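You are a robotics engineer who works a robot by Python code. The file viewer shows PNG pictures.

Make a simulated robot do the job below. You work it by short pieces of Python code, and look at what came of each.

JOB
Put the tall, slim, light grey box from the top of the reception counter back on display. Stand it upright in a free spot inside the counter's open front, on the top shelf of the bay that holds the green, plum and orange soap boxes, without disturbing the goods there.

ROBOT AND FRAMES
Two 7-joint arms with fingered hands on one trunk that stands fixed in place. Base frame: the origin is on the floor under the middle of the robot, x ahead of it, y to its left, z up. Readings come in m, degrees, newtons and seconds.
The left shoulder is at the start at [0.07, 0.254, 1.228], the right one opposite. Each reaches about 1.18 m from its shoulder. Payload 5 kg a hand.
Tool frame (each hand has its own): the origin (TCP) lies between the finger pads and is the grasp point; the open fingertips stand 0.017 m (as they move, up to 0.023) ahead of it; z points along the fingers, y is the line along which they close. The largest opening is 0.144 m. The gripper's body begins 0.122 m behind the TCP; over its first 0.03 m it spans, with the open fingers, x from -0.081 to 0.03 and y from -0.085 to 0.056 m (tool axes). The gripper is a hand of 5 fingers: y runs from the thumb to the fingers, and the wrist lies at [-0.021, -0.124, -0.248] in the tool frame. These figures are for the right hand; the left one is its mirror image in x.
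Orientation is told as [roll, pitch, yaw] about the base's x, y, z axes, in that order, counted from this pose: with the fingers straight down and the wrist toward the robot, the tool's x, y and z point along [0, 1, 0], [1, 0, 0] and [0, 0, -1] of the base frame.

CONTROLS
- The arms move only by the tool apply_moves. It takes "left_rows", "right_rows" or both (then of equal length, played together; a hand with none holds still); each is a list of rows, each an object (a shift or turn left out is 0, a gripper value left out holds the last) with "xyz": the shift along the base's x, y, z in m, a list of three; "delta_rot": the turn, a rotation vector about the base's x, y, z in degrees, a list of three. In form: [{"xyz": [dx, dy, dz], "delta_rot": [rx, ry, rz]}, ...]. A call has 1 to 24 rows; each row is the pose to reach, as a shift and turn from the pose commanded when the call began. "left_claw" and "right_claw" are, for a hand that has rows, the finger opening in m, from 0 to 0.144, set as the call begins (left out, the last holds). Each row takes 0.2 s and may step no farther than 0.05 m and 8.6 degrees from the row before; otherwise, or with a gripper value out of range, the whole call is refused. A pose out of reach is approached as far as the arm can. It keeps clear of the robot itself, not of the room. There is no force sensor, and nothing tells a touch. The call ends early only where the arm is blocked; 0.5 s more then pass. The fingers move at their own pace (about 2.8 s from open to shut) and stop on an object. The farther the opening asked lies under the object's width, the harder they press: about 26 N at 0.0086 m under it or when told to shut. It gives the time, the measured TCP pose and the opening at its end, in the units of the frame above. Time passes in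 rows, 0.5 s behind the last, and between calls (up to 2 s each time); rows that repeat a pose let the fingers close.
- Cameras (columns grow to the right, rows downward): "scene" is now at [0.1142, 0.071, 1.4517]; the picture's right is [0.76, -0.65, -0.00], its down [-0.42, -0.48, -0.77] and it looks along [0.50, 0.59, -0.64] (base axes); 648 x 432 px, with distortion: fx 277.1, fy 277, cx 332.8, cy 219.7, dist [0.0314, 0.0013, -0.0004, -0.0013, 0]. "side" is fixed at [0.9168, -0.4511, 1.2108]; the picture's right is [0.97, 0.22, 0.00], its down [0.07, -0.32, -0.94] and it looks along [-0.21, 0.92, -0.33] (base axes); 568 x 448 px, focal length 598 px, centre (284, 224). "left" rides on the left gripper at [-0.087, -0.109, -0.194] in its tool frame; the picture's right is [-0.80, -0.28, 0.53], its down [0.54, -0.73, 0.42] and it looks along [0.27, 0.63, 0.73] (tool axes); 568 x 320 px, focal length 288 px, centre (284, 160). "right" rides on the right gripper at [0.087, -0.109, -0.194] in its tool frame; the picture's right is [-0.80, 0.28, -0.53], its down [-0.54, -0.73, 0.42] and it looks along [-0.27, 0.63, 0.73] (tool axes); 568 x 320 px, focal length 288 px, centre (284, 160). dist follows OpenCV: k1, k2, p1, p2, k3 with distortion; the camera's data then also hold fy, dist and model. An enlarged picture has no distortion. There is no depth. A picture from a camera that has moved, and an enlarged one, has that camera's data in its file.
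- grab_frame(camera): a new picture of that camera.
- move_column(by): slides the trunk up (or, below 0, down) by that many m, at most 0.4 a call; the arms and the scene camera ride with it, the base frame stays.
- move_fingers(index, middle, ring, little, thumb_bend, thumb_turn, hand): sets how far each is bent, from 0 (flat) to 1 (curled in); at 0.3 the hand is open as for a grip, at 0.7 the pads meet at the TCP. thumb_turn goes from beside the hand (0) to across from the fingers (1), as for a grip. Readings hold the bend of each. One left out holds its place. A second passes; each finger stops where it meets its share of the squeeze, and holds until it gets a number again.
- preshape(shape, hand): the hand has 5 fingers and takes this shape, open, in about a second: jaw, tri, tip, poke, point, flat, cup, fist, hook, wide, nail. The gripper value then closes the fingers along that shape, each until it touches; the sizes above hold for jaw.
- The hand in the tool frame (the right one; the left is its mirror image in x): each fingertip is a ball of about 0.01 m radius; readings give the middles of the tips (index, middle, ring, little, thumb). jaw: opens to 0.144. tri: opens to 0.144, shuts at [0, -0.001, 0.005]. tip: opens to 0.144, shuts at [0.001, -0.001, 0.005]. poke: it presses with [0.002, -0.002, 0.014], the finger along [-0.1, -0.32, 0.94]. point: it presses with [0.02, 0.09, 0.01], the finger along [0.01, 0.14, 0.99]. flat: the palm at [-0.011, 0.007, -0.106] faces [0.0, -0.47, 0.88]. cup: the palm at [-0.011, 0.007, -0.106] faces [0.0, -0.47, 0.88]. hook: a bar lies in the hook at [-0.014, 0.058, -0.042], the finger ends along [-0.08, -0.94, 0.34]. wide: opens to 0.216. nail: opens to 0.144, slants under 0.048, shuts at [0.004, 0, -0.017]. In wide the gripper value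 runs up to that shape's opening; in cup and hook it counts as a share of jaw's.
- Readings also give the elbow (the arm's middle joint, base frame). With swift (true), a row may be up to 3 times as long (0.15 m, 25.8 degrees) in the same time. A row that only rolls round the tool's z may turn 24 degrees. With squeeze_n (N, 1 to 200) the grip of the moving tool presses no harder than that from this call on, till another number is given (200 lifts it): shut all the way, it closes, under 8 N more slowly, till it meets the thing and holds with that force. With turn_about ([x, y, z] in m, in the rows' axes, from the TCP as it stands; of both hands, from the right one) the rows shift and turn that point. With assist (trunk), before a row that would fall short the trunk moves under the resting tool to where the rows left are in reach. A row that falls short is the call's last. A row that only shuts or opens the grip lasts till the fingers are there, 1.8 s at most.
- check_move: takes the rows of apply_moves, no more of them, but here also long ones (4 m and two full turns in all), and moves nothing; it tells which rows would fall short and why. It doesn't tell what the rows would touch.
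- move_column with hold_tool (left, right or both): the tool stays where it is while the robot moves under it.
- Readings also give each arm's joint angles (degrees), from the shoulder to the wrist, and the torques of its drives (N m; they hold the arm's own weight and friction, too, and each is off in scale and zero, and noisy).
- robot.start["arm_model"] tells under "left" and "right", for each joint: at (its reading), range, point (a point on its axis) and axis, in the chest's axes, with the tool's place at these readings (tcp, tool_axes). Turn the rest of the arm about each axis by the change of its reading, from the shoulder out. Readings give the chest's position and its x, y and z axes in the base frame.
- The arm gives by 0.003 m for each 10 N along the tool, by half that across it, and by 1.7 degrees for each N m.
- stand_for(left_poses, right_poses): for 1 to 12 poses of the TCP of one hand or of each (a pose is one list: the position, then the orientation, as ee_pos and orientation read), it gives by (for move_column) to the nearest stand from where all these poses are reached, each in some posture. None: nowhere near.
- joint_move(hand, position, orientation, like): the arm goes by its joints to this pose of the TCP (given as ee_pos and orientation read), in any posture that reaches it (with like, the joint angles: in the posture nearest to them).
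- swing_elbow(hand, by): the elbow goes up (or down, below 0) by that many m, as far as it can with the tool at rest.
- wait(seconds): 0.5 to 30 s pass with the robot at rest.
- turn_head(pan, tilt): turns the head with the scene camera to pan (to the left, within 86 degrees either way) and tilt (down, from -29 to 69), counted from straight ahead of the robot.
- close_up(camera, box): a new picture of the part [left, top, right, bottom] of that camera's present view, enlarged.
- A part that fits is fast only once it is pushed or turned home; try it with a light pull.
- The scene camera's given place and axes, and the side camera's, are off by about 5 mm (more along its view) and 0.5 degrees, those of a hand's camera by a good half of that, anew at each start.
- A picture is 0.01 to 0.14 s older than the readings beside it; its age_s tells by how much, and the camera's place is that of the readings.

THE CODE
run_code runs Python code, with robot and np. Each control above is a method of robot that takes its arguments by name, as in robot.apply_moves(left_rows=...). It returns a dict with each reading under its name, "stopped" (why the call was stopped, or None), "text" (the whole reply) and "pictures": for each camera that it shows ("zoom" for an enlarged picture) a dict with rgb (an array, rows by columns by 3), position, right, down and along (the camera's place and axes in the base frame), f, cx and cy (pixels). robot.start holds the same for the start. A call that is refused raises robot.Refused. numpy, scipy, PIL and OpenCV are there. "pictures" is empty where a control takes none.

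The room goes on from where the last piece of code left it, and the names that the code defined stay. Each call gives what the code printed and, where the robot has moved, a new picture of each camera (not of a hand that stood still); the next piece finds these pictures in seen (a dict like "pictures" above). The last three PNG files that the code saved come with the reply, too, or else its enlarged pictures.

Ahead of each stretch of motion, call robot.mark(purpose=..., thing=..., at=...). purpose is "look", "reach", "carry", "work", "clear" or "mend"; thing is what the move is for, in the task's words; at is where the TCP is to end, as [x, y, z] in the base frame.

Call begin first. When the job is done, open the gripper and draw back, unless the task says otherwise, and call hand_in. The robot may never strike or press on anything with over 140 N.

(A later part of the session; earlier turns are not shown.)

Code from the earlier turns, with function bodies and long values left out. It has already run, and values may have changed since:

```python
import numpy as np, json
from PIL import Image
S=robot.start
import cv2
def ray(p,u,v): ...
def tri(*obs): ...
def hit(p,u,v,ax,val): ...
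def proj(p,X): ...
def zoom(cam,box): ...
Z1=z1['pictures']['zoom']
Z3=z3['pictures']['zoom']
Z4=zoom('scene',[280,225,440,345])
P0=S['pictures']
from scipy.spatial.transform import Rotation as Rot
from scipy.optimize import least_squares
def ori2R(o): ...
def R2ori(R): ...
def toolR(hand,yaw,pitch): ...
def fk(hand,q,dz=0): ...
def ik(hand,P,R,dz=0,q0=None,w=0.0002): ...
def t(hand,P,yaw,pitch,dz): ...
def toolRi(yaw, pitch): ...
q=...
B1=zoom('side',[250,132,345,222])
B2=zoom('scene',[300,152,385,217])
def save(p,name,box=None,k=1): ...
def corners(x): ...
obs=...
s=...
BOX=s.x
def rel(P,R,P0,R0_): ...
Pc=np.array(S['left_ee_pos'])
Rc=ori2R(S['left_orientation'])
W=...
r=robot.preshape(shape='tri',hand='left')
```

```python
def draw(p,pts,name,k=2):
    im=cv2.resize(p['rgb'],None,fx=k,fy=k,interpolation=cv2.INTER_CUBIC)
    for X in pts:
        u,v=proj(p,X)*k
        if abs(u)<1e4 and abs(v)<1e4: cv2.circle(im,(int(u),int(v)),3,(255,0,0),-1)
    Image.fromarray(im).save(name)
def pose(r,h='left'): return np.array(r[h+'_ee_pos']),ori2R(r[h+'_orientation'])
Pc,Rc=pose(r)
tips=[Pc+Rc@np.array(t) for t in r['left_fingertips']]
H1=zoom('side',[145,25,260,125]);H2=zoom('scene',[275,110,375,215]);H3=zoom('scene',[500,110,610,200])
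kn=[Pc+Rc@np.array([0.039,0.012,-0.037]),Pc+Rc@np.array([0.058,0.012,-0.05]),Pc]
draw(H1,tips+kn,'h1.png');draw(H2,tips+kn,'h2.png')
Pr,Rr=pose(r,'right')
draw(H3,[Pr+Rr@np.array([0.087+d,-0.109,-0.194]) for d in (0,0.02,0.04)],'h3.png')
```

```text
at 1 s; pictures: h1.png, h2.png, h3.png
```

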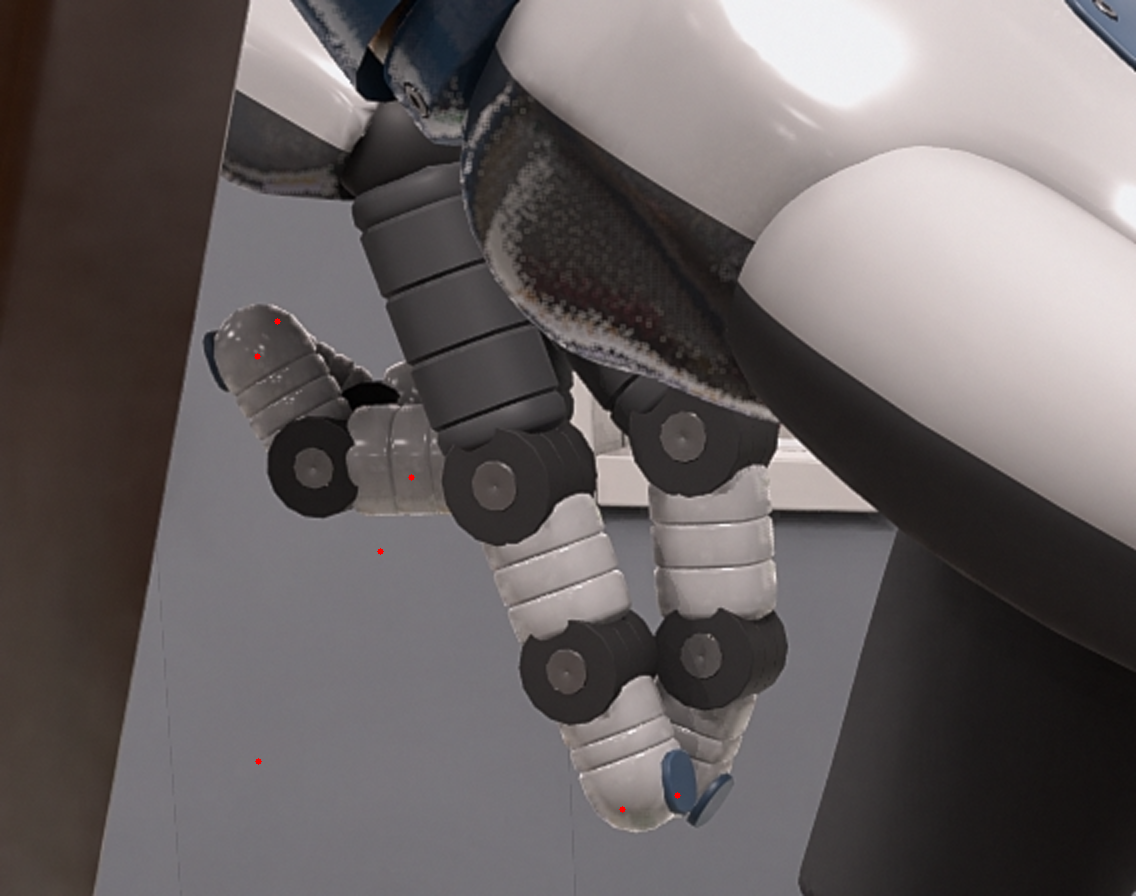

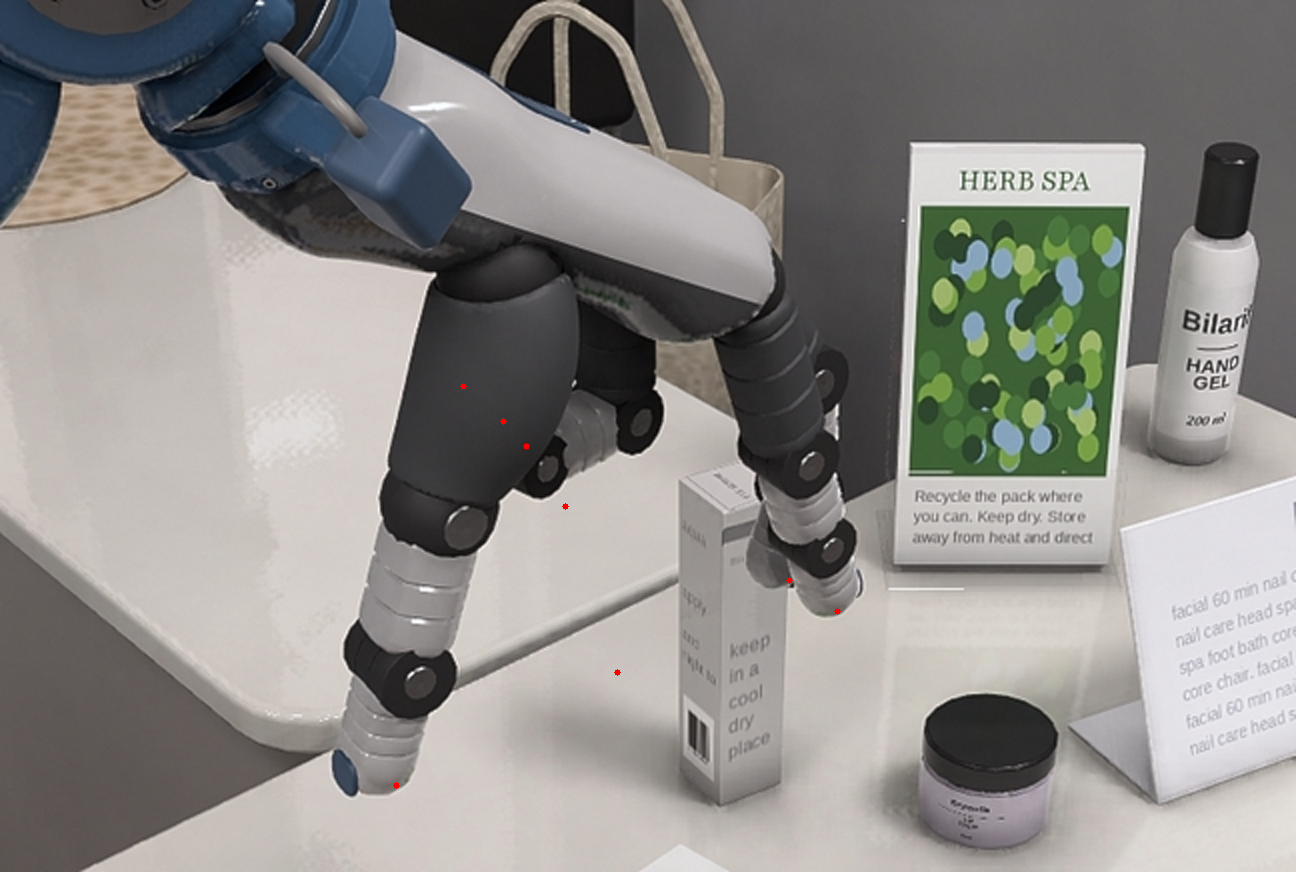

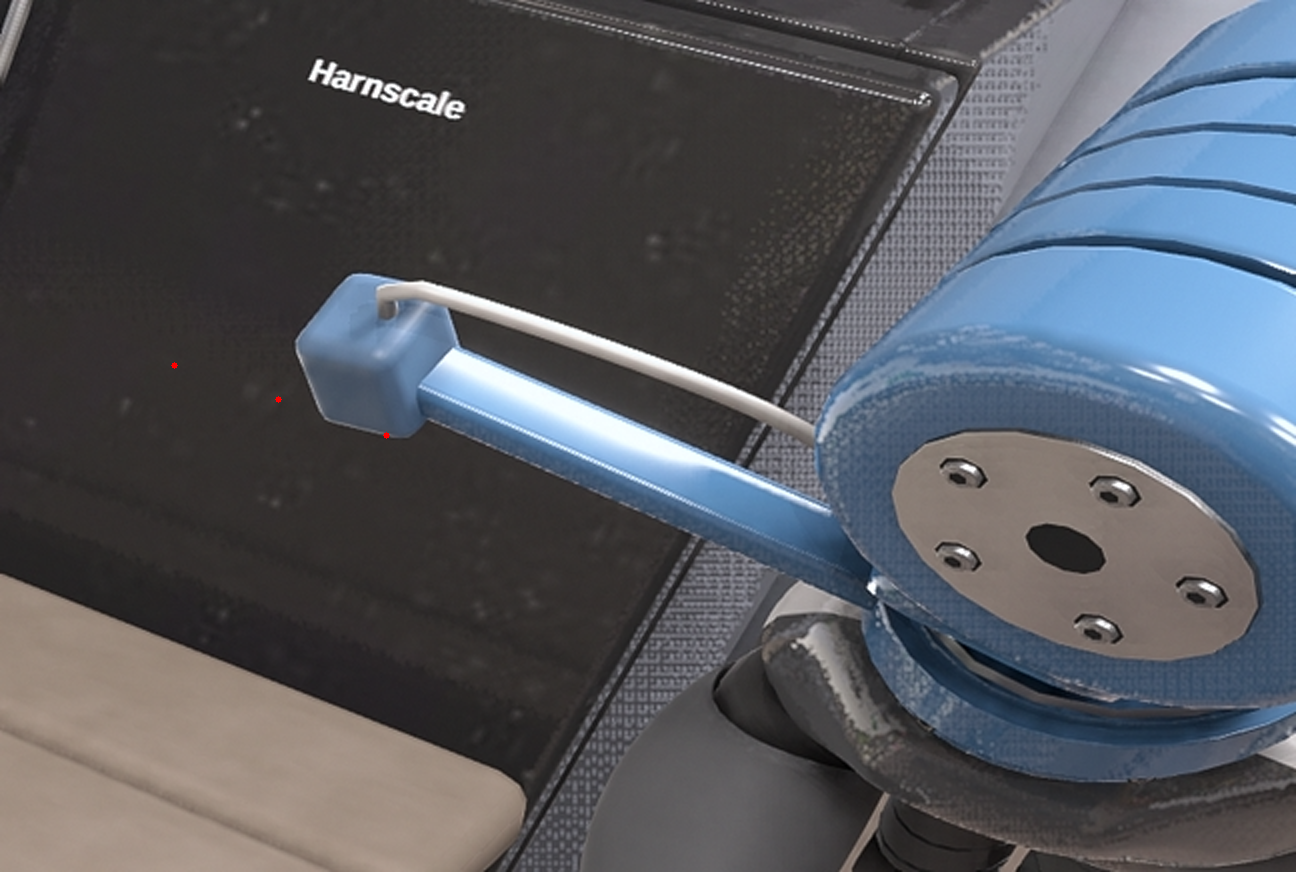

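```python
from scipy.spatial.transform import Slerp
from scipy.interpolate import CubicSpline, PchipInterpolator
def path(P0,R0_,W,n,ease=0.25):
    Ps=np.array([P0]+[w[0] for w in W],float);Rs=Rot.from_matrix([R0_]+[w[1] for w in W])
    d=np.maximum(np.linalg.norm(np.diff(Ps,axis=0),axis=1)/0.05,np.degrees((Rs[1:]*Rs[:-1].inv()).magnitude())/8.6)
    s=np.r_[0,np.cumsum(d)];s/=s[-1]
    f=PchipInterpolator(s,Ps);g=Slerp(s,Rs)
    tt=(np.arange(n)+.5)/n;v=np.minimum(1,np.minimum(tt,1-tt)/ease+0.15);u=np.clip(np.cumsum(v)/v.sum(),0,1)
    return [(f(x),g(x).as_matrix()) for x in u]
def rows(P0,R0_,pp): return [rel(P,R,P0,R0_) for P,R in pp]
def show(r):
    for k in ('time_s','stopped','left_ee_pos','left_orientation','left_finger_gap','left_fingertips','left_joint angles','left_elbow','chest position'): print(k,r.get(k))
YAW=82.2;PITCH=15
Rg=toolRi(YAW,PITCH);fw=np.array([np.cos(np.radians(YAW)),np.sin(np.radians(YAW)),0])
G=np.array([0.6774,0.7177,0.918])-0.005*fw
PRE=G-0.07*fw+[0,0,0.015]
cmdP,cmdR=np.array(S['left_ee_pos']),ori2R(S['left_orientation'])
cmdP,cmdR=pose(r)
pp=path(cmdP,cmdR,[(PRE,Rg)],13)
rw=rows(cmdP,cmdR,pp)
print(robot.check_move(left_rows=rw)['text'])
q=r['left_joint angles']
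for P,R in pp:
    q,e,a,pts=ik('left',P,R,0,q);print(P,q.round(0),pts[3])
robot.mark(purpose='reach',thing='tall slim light grey box',at=[float(v) for v in G])
r=robot.apply_moves(left_rows=rw,left_claw=0.085);show(r)
cmdP,cmdR=pp[-1]
```

```text
every row is in reach
left fingertips at the last pose, as now bent (base frame): [[0.747, 0.633, 0.921], [0.75, 0.64, 0.946], [0.648, 0.581, 0.99], [0.645, 0.58, 1.006], [0.585, 0.657, 0.934]]
[0.485 0.546 1.051] [-14.  62.  46. 133.  70. -96.  19.] [0.045 0.679 1.027]
[0.496 0.552 1.044] [-15.  63.  43. 133.  66. -94.  18.] [0.046 0.684 1.038]
[0.512 0.561 1.033] [-16.  66.  39. 134.  60. -91.  18.] [0.049 0.692 1.056]
[0.529 0.57  1.022] [-17.  69.  35. 134.  53. -89.  18.] [0.055 0.7   1.078]
[0.547 0.579 1.011] [-18.  73.  29. 134.  45. -86.  20.] [0.063 0.708 1.104]
[0.565 0.589 0.999] [-19.  78.  23. 133.  38. -83.  23.] [0.075 0.716 1.14 ]
[0.582 0.598 0.988] [-22.  87.  17. 133.  31. -79.  30.] [0.098 0.723 1.204]
[0.6   0.608 0.977] [-31.  98.  17. 131.  25. -77.  40.] [0.137 0.717 1.273]
[0.617 0.617 0.965] [-40. 105.  18. 129.  19. -78.  46.] [0.182 0.703 1.309]
[0.635 0.626 0.954] [-47. 112.  19. 126.  14. -81.  50.] [0.227 0.686 1.326]
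[0.651 0.635 0.943] [-54. 117.  19. 123.  10. -84.  53.] [0.267 0.668 1.33 ]
[0.662 0.641 0.936] [-58. 120.  20. 120.   7. -86.  54.] [0.292 0.656 1.328]
[0.667 0.643 0.933] [-59. 121.  20. 119.   6. -87.  55.] [0.304 0.65  1.326]
time_s 5.0
stopped None
left_ee_pos [0.6669, 0.6432, 0.9356]
left_orientation [74.9, 0.2, -8.2]
left_finger_gap 0.0857
left_fingertips [[-0.0122, 0.0522, 0.0058], [0.013, 0.0534, 0.0049], [0.0349, -0.0108, -0.0787], [0.0518, -0.0124, -0.0882], [0.0001, -0.0538, 0.0041]]
left_joint angles [-55.5, 124.8, 13.8, 120.2, 8.1, -86.6, 58.9]
left_elbow [0.318, 0.6319, 1.357]
chest position [0.0062, 0.0026, 1.2291]
at 5 s; pictures: scene, left, side
```

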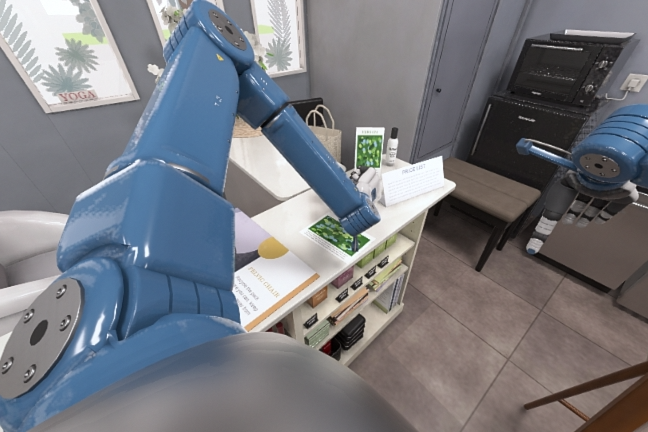

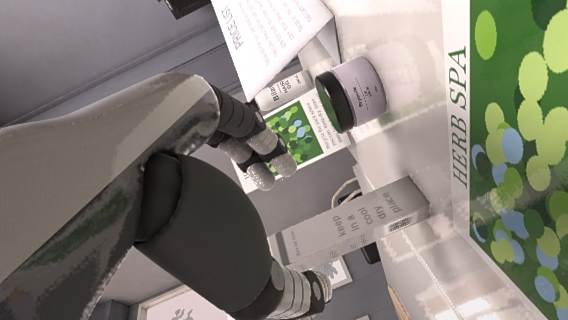

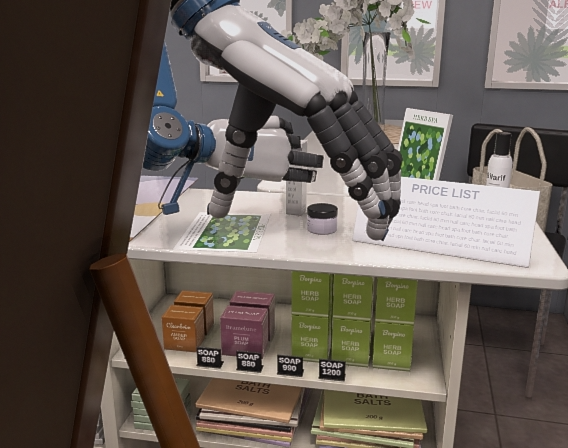

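```python
L1=zoom('left',[250,130,450,300])
draw(L1,list(corners(BOX).values()),'l1.png')
print({k:(v if k!='rgb' else v.shape) for k,v in L1.items()})
```

```text
{'position': array([0.529, 0.452, 0.901]), 'right': array([-0.24 ,  0.346, -0.907]), 'down': array([-0.64 ,  0.646,  0.416]), 'along': array([0.73 , 0.68 , 0.066]), 'f': 541.8, 'cx': 159.8, 'cy': 56.5, 'age_s': 0.101, 'rgb': (320, 568, 3)}
at 5 s; pictures: l1.png
```

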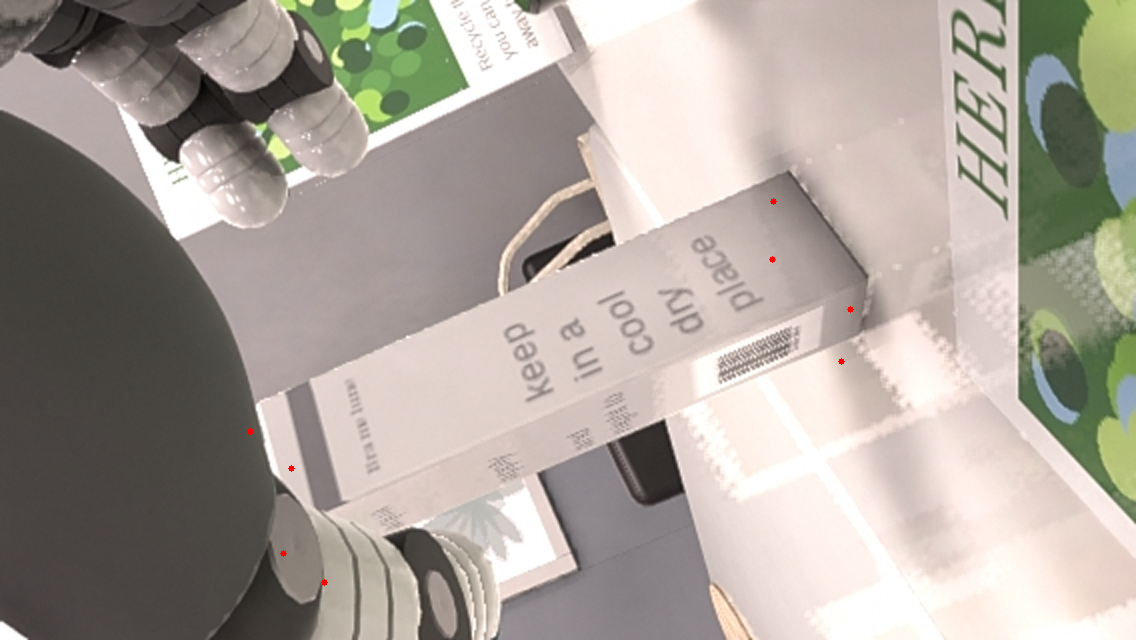

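```python
Lnow=seen['left'];r_pre=r
L2=zoom('left',[230,0,400,130])
Pc,Rc=pose(r)
draw(Lnow,[Pc+Rc@np.array(t) for t in r['left_fingertips']]+[[0.8116,0.5767,0.8222],[0.6278,0.6915,0.8238]],'l2.png')
save(P0['left'],'l0.png',box=(200,0,500,320),k=4)
save(L2,'l3.png',k=2)
```

```text
at 5 s; pictures: l2.png, l0.png, l3.png
```

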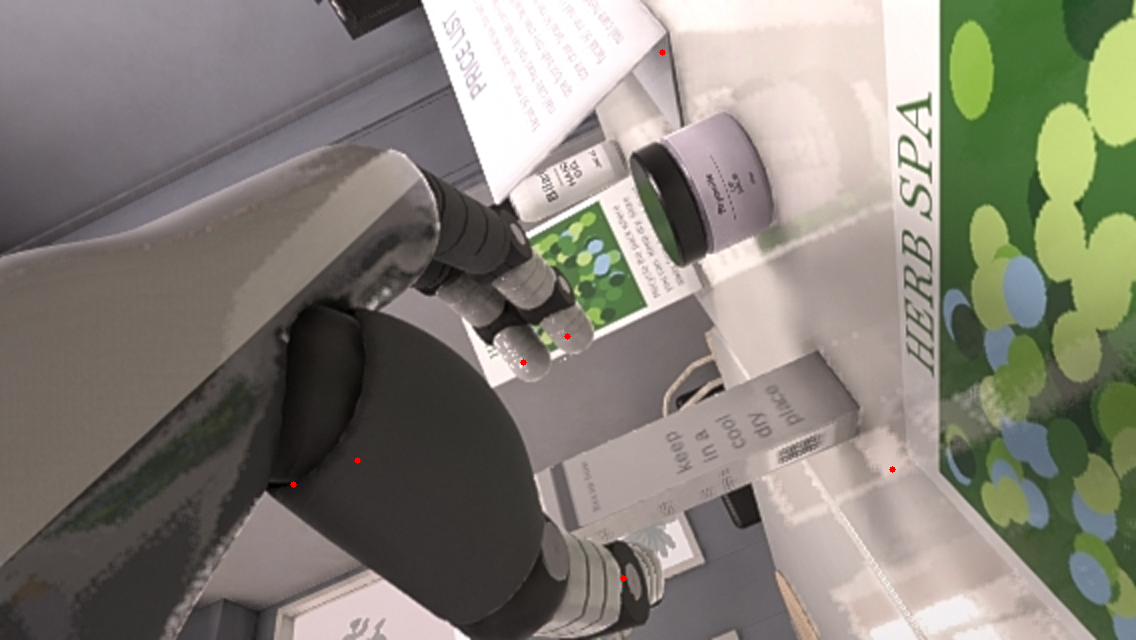

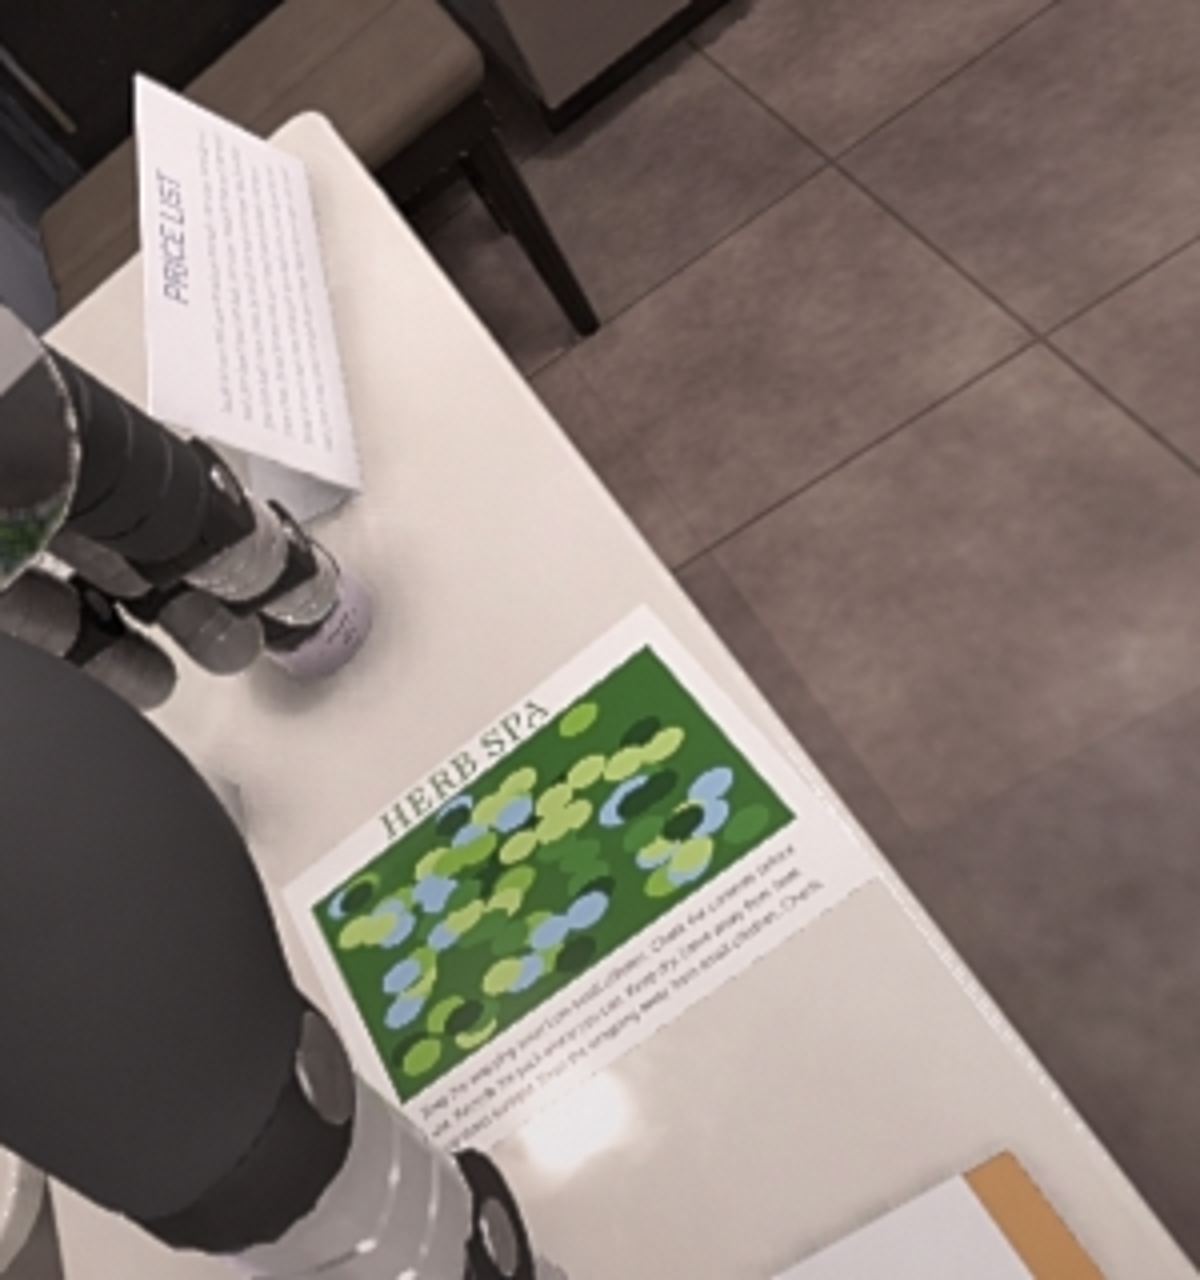

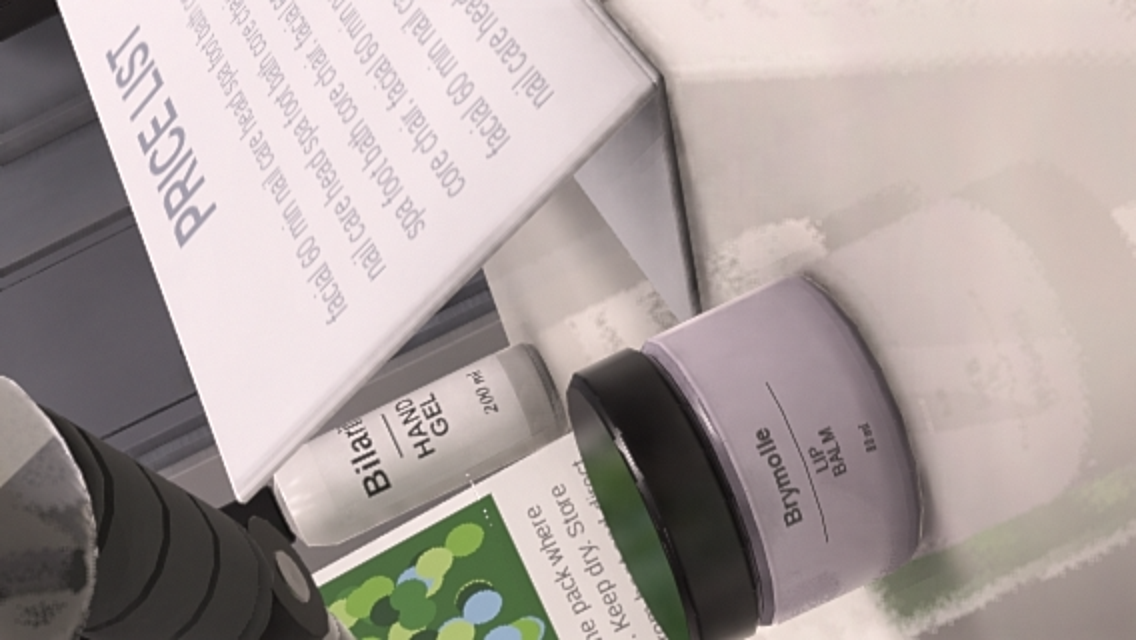

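```python
save(Z3,'a.png',k=2);save(Z4,'b.png',k=2);save(Z1,'c.png',k=2)
```

```text
at 5 s; pictures: a.png, b.png, c.png
```

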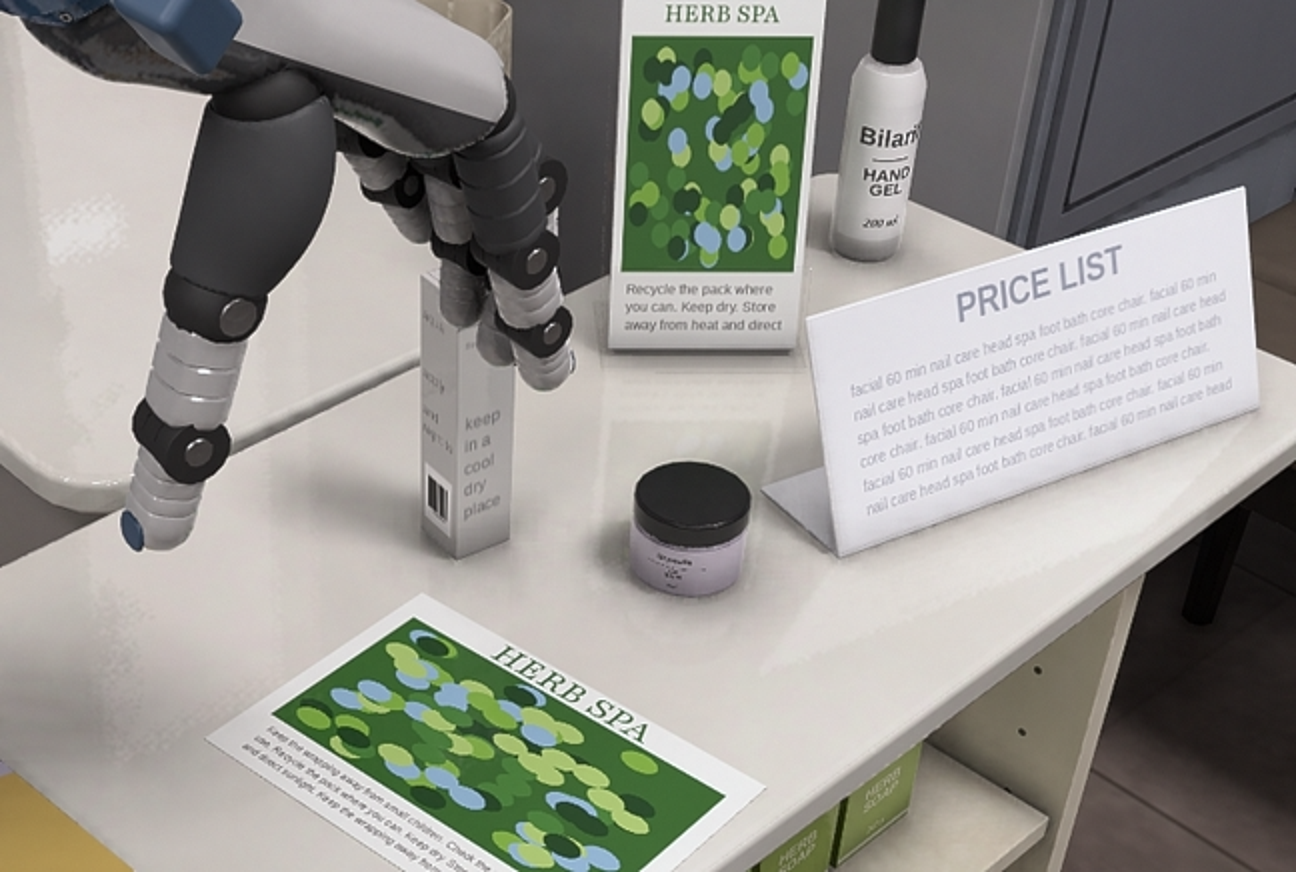

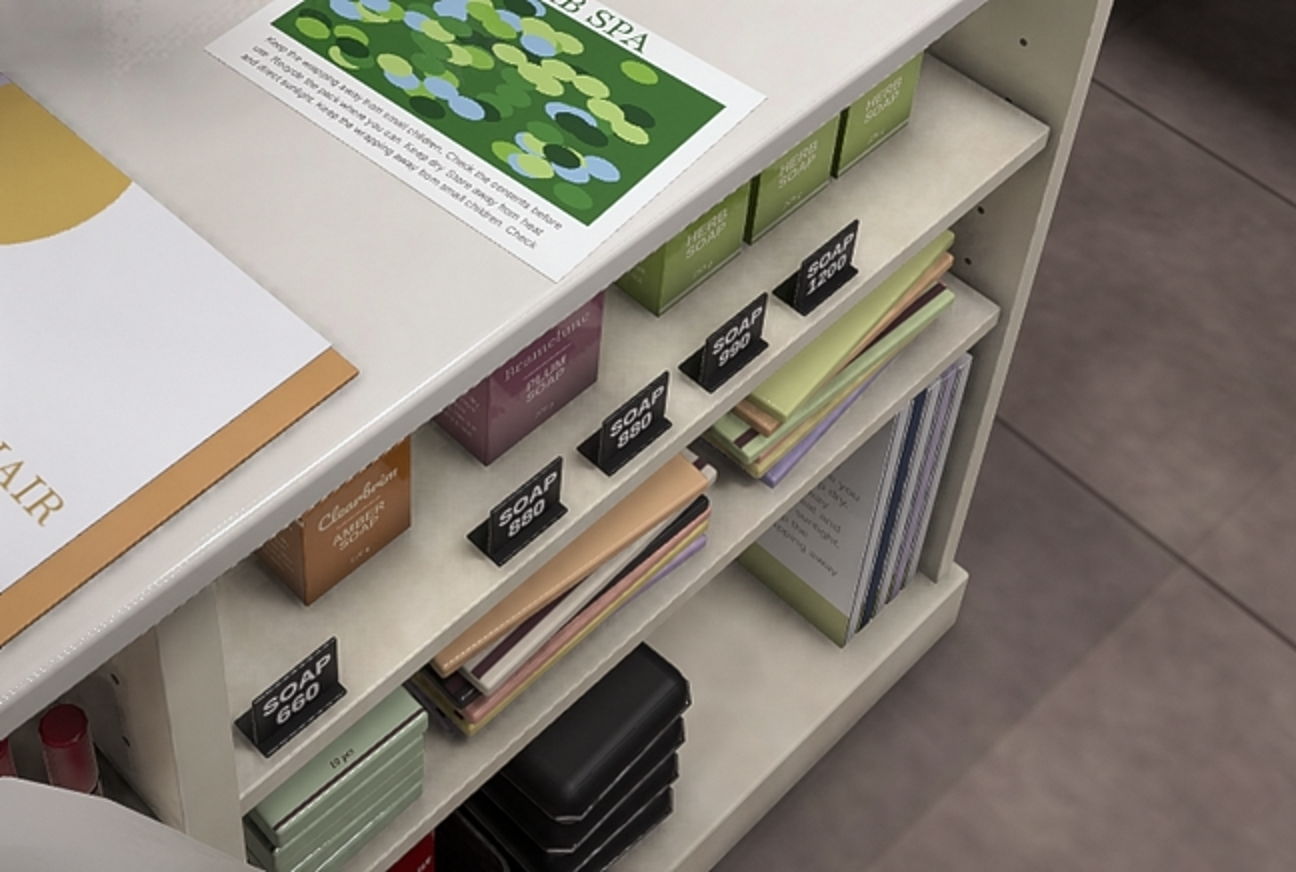

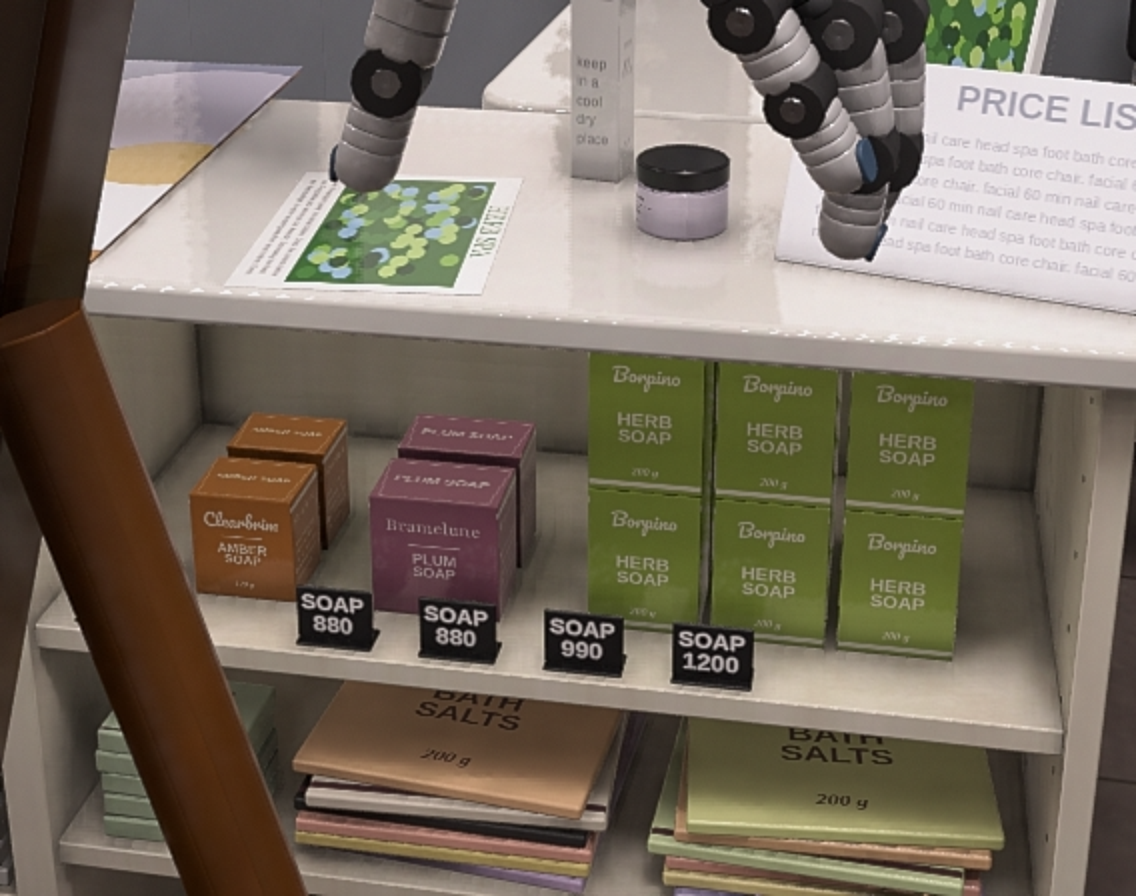

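```python
L0=P0['left']
def l0(u,v): return (L0,'left','l0',200+u/4,v/4)
def o2(p,cam,view,u,v): return (p,cam,view,u/2,v/2)
sc=lambda p,u,v:o2(p,'scene','s0',u,v)
sd=lambda p,u,v:o2(p,'side','d0',u,v)
ln=lambda p,u,v:o2(p,'left','l1',u,v)
PTS={
'gTL':[l0(312,907),sc(Z3,413,617),sd(Z1,495,181),ln(L1,1018,398)],
'gTR':[l0(648,644),sc(Z3,727,796),sd(Z1,453,286)],
'gBR':[l0(797,817),sc(Z4,588,226),sd(Z1,285,281)],
'gBL':[l0(402,1105),sc(Z3,270,714)],
'fTL':[l0(281,891),sc(Z3,423,593),sd(Z1,522,178),ln(L1,955,345)],
'fTR':[l0(645,603),sc(Z3,767,788),sd(Z1,482,295)],
'pBL':[l0(360,490),sc(Z3,839,557),sd(Z1,775,260),ln(L2,660,78)],
'pTL':[sc(Z3,807,318),ln(L2,243,502)],
'pTR':[l0(136,73),sc(Z3,1245,186),(P0['side'],'side','d0',539,191)],
'brd':[l0(1008,1150),sc(Z4,359,372)],
'shFR':[sc(Z4,1049,130),sd(Z1,1061,733)],
'shFL':[sc(Z4,240,800),sd(Z1,37,625)],
'amb':[sc(Z4,308,605),sd(Z1,197,594)],
'plum':[sc(Z4,487,465),sd(Z1,373,610)],
'gr3L':[sc(Z4,838,178),sd(Z1,836,650)],
'gr3R':[sc(Z4,908,122),sd(Z1,952,661)],
'gr2R':[sc(Z4,829,181),sd(Z1,824,647)],
't12R':[sc(Z4,858,219),sd(Z1,754,628)],
't99R':[sc(Z4,767,292),sd(Z1,624,617)],
't88R':[sc(Z4,561,457),sd(Z1,373,591)],
}
BOBS=[(k,o2(p,'side' if p is B1 else 'scene','d0' if p is B1 else 's0',u,v)) for p,k,u,v in obs]+[('RFb',ln(L1,792,171)),('LFb',ln(L1,868,277)),('LBb',ln(L1,861,330)),('RFt',ln(L1,257,403))]
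SIG={'scene':(0.5/1.5,0.004),'side':(0.5/1.5,0.004),'left':(0.3/1.5,0.002)}
def adj(p,e):
    Rm=np.column_stack([p['right'],p['down'],p['along']]);R2=Rm@Rot.from_rotvec(np.radians(e[:3])).as_matrix()
    q=dict(p);q['position']=p['position']+Rm@e[3:];q['right'],q['down'],q['along']=R2.T;return q
def bundle(PTS,BOBS,extra=None,nx=0,x0e=[]):
    cams=list(SIG);views=sorted({o[2] for v in PTS.values() for o in v}|{o[2] for k,o in BOBS})
    names=list(PTS)
    x0=np.r_[np.zeros(6*len(cams)+6*len(views)),BOX,np.concatenate([tri(*[(o[0],o[3],o[4]) for o in PTS[n]])[0] for n in names]),x0e]
    def un(x):
        i=6*len(cams);j=i+6*len(views)
        return dict(zip(cams,x[:i].reshape(-1,6))),dict(zip(views,x[i:j].reshape(-1,6))),x[j:j+7],dict(zip(names,x[j+7:j+7+3*len(names)].reshape(-1,3))),x[j+7+3*len(names):]
    def f(x):
        C,V,B,X,E=un(x);res=[]
        def ro(o,Xw):
            p=adj(o[0],C[o[1]]+V[o[2]]);sg=max(1.0,p['f']*0.0015)
            return (proj(p,Xw)-[o[3]-.5,o[4]-.5])/sg
        for n in names:
            for o in PTS[n]: res.append(ro(o,X[n]))
        cs=corners(B)
        for k,o in BOBS: res.append(ro(o,cs[k]))
        for c in cams: res.append(np.r_[C[c][:3]/SIG[c][0],C[c][3:]/SIG[c][1]])
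        for v in views: res.append(np.r_[V[v][:3]/(0.1 if v[0]!='d' else .001),V[v][3:]/(0.0007 if v[0]!='d' else 1e-5)])
        res.append([(X[n][2]-B[2]-0.0005)/0.0007 for n in ('gTL','gTR','gBR','gBL','fTL','fTR','pBL')])
        zs_=np.mean([X[n][2] for n in('shFR','shFL','amb','plum','gr3L','gr3R','gr2R')])
        res.append([(X[n][2]-zs_)/0.001 for n in('shFR','shFL','amb','plum','gr3L','gr3R','gr2R')])
        if extra: res+=extra(C,V,B,X,E,ro)
        return np.concatenate(res)
    s=least_squares(f,x0,x_scale='jac',loss='soft_l1',f_scale=2)
    cov=np.linalg.pinv(s.jac.T@s.jac)
    return un(s.x),un(np.sqrt(np.diag(cov))),s
(C,V,B,X,E),sg,s=bundle(PTS,BOBS)
np.set_printoptions(precision=4)
print(C,V,sep='\n');print('box',B,sg[2])
for n in X: print(n,X[n],sg[3][n])
print(np.abs(s.fun).max(),np.sqrt((s.fun**2).mean()))
```

```text
{'scene': array([-0.1938,  0.2518, -0.4373,  0.0014,  0.0024,  0.0018]), 'side': array([-0.155 ,  0.0431, -0.0411,  0.0003,  0.0027, -0.0015]), 'left': array([-0.0586, -0.0247, -0.0265, -0.0005,  0.0021,  0.001 ])}
{'d0': array([-0.,  0., -0.,  0.,  0., -0.]), 'l0': array([-0.0204,  0.0232, -0.0051,  0.0001,  0.0001, -0.    ]), 'l1': array([ 0.0058, -0.0295, -0.0015, -0.0002,  0.0001,  0.0002]), 's0': array([-0.0168,  0.0213, -0.0334,  0.    ,  0.0001,  0.0001])}
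box [ 0.6791  0.7118  0.8183 -7.738   0.0334  0.0321  0.1508] [0.0024 0.0019 0.0016 1.0765 0.0006 0.0013 0.0009]
gTL [0.6129 0.6748 0.819 ] [0.0023 0.0021 0.0017]
gTR [0.6386 0.4857 0.819 ] [0.0024 0.0018 0.0017]
gBR [0.5414 0.4731 0.8189] [0.0023 0.0018 0.0017]
gBL [0.5161 0.6622 0.8188] [0.0025 0.0021 0.0017]
fTL [0.6311 0.6851 0.8184] [0.0023 0.0022 0.0017]
fTR [0.6572 0.4779 0.8188] [0.0024 0.0018 0.0017]
pBL [0.8137 0.5715 0.819 ] [0.0027 0.0016 0.0016]
pTL [0.8242 0.6226 0.9341] [0.0035 0.0021 0.0016]
pTR [1.116  0.5606 0.9361] [0.0034 0.0027 0.0021]
brd [0.4198 0.4744 0.8194] [0.0023 0.002  0.0032]
shFR [0.999  0.514  0.5563] [0.0033 0.0031 0.0026]
shFL [0.3512 0.485  0.5567] [0.0026 0.0027 0.0026]
amb [0.4367 0.5453 0.5566] [0.0027 0.0028 0.0026]
plum [0.5596 0.5509 0.5568] [0.0027 0.0028 0.0026]
gr3L [0.8624 0.5712 0.5569] [0.0031 0.003  0.0026]
gr3R [0.9344 0.5755 0.5567] [0.0032 0.0031 0.0026]
gr2R [0.8552 0.5727 0.557 ] [0.0031 0.003  0.0026]
t12R [0.8143 0.5204 0.597 ] [0.0029 0.003  0.003 ]
t99R [0.7343 0.5169 0.5961] [0.0028 0.0029 0.003 ]
t88R [0.5733 0.5101 0.5961] [0.0027 0.0028 0.0031]
1.654563944540331 0.38497297927570734
at 5 s; pictures: none, as the robot has not moved
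```

```python
BOX=B.copy()
G=np.array([BOX[0],BOX[1],BOX[2]+0.096])-0.005*fw
Pc,Rc=pose(r)
pp=path(Pc,Rc,[(G,Rg)],5,ease=0.4)
robot.mark(purpose='reach',thing='tall slim light grey box',at=[float(v) for v in G])
r=robot.apply_moves(left_rows=rows(Pc,Rc,pp),left_claw=0.062);show(r);print(G)
L3=zoom('left',[220,100,450,300])
draw(adj(L3,C['left']),list(corners(BOX).values())+[pose(r)[0]+pose(r)[1]@np.array(t) for t in r['left_fingertips']],'l1.png')
```

```text
time_s 6.5
stopped None
left_ee_pos [0.6788, 0.7051, 0.914]
left_orientation [75.4, -0.1, -7.6]
left_finger_gap 0.0599
left_fingertips [[-0.0122, 0.0409, 0.0053], [0.0123, 0.0404, 0.006], [0.0349, -0.0102, -0.079], [0.0518, -0.0124, -0.0882], [-0.0001, -0.0417, 0.0035]]
left_joint angles [-55.7, 122.3, 10.7, 113.5, 4.4, -79.9, 59.9]
left_elbow [0.2991, 0.6469, 1.3385]
chest position [0.0069, 0.0031, 1.2253]
[0.6784 0.7069 0.9143]
at 6 s; pictures: scene, left, side, l1.png
```

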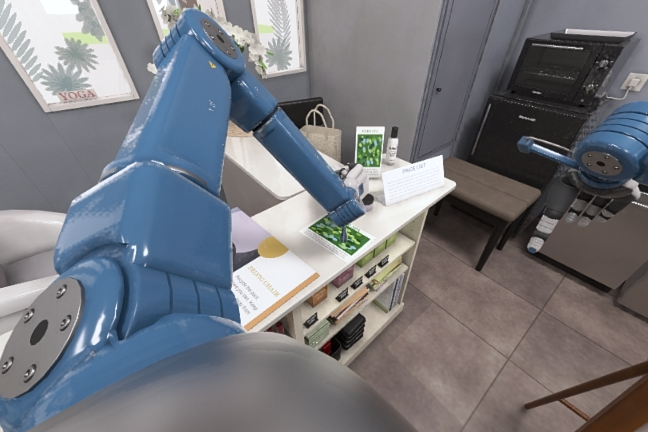

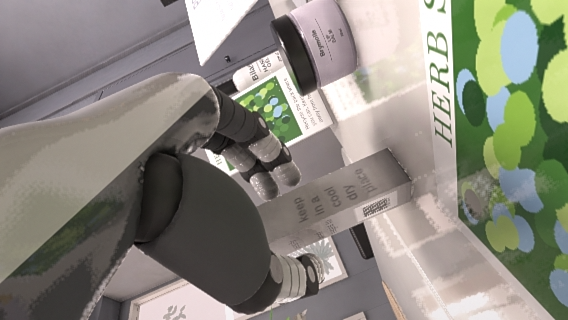

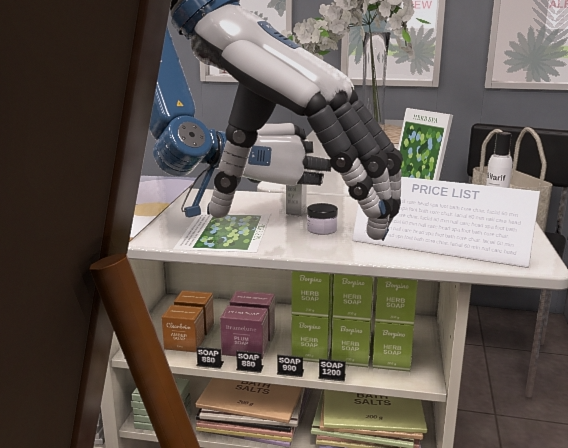

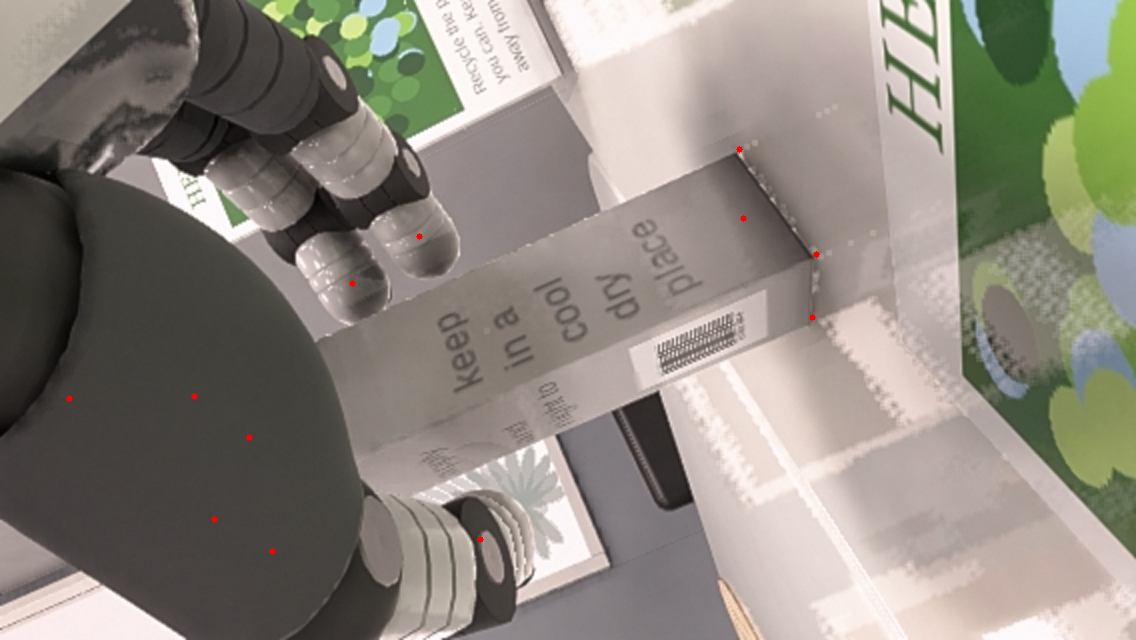

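```python
r_open=r
r=robot.apply_moves(left_rows=[{'xyz':[0,0,0]}],left_claw=0.0,squeeze_n=12);show(r)
L4=zoom('left',[220,100,450,300])
draw(adj(L4,C['left']),list(corners(BOX).values())+[pose(r)[0]+pose(r)[1]@np.array(t) for t in r['left_fingertips']],'l1.png')
D4=zoom('side',[220,110,350,230])
draw(adj(D4,C['side']),list(corners(BOX).values()),'d1.png')
```

```text
time_s 8.2
stopped None
left_ee_pos [0.6786, 0.7052, 0.9136]
left_orientation [75.4, -0.1, -7.7]
left_finger_gap 0.0269
left_fingertips [[-0.0128, 0.0225, 0.0063], [0.0128, 0.0226, 0.0063], [0.035, -0.0102, -0.0817], [0.0513, -0.0113, -0.0901], [-0.0004, -0.0283, 0.0054]]
left_joint angles [-55.7, 122.2, 10.7, 113.5, 4.3, -79.9, 59.9]
left_elbow [0.3, 0.6468, 1.3402]
chest position [0.007, 0.0032, 1.2253]
at 8 s; pictures: scene, left, side, l1.png, d1.png
```

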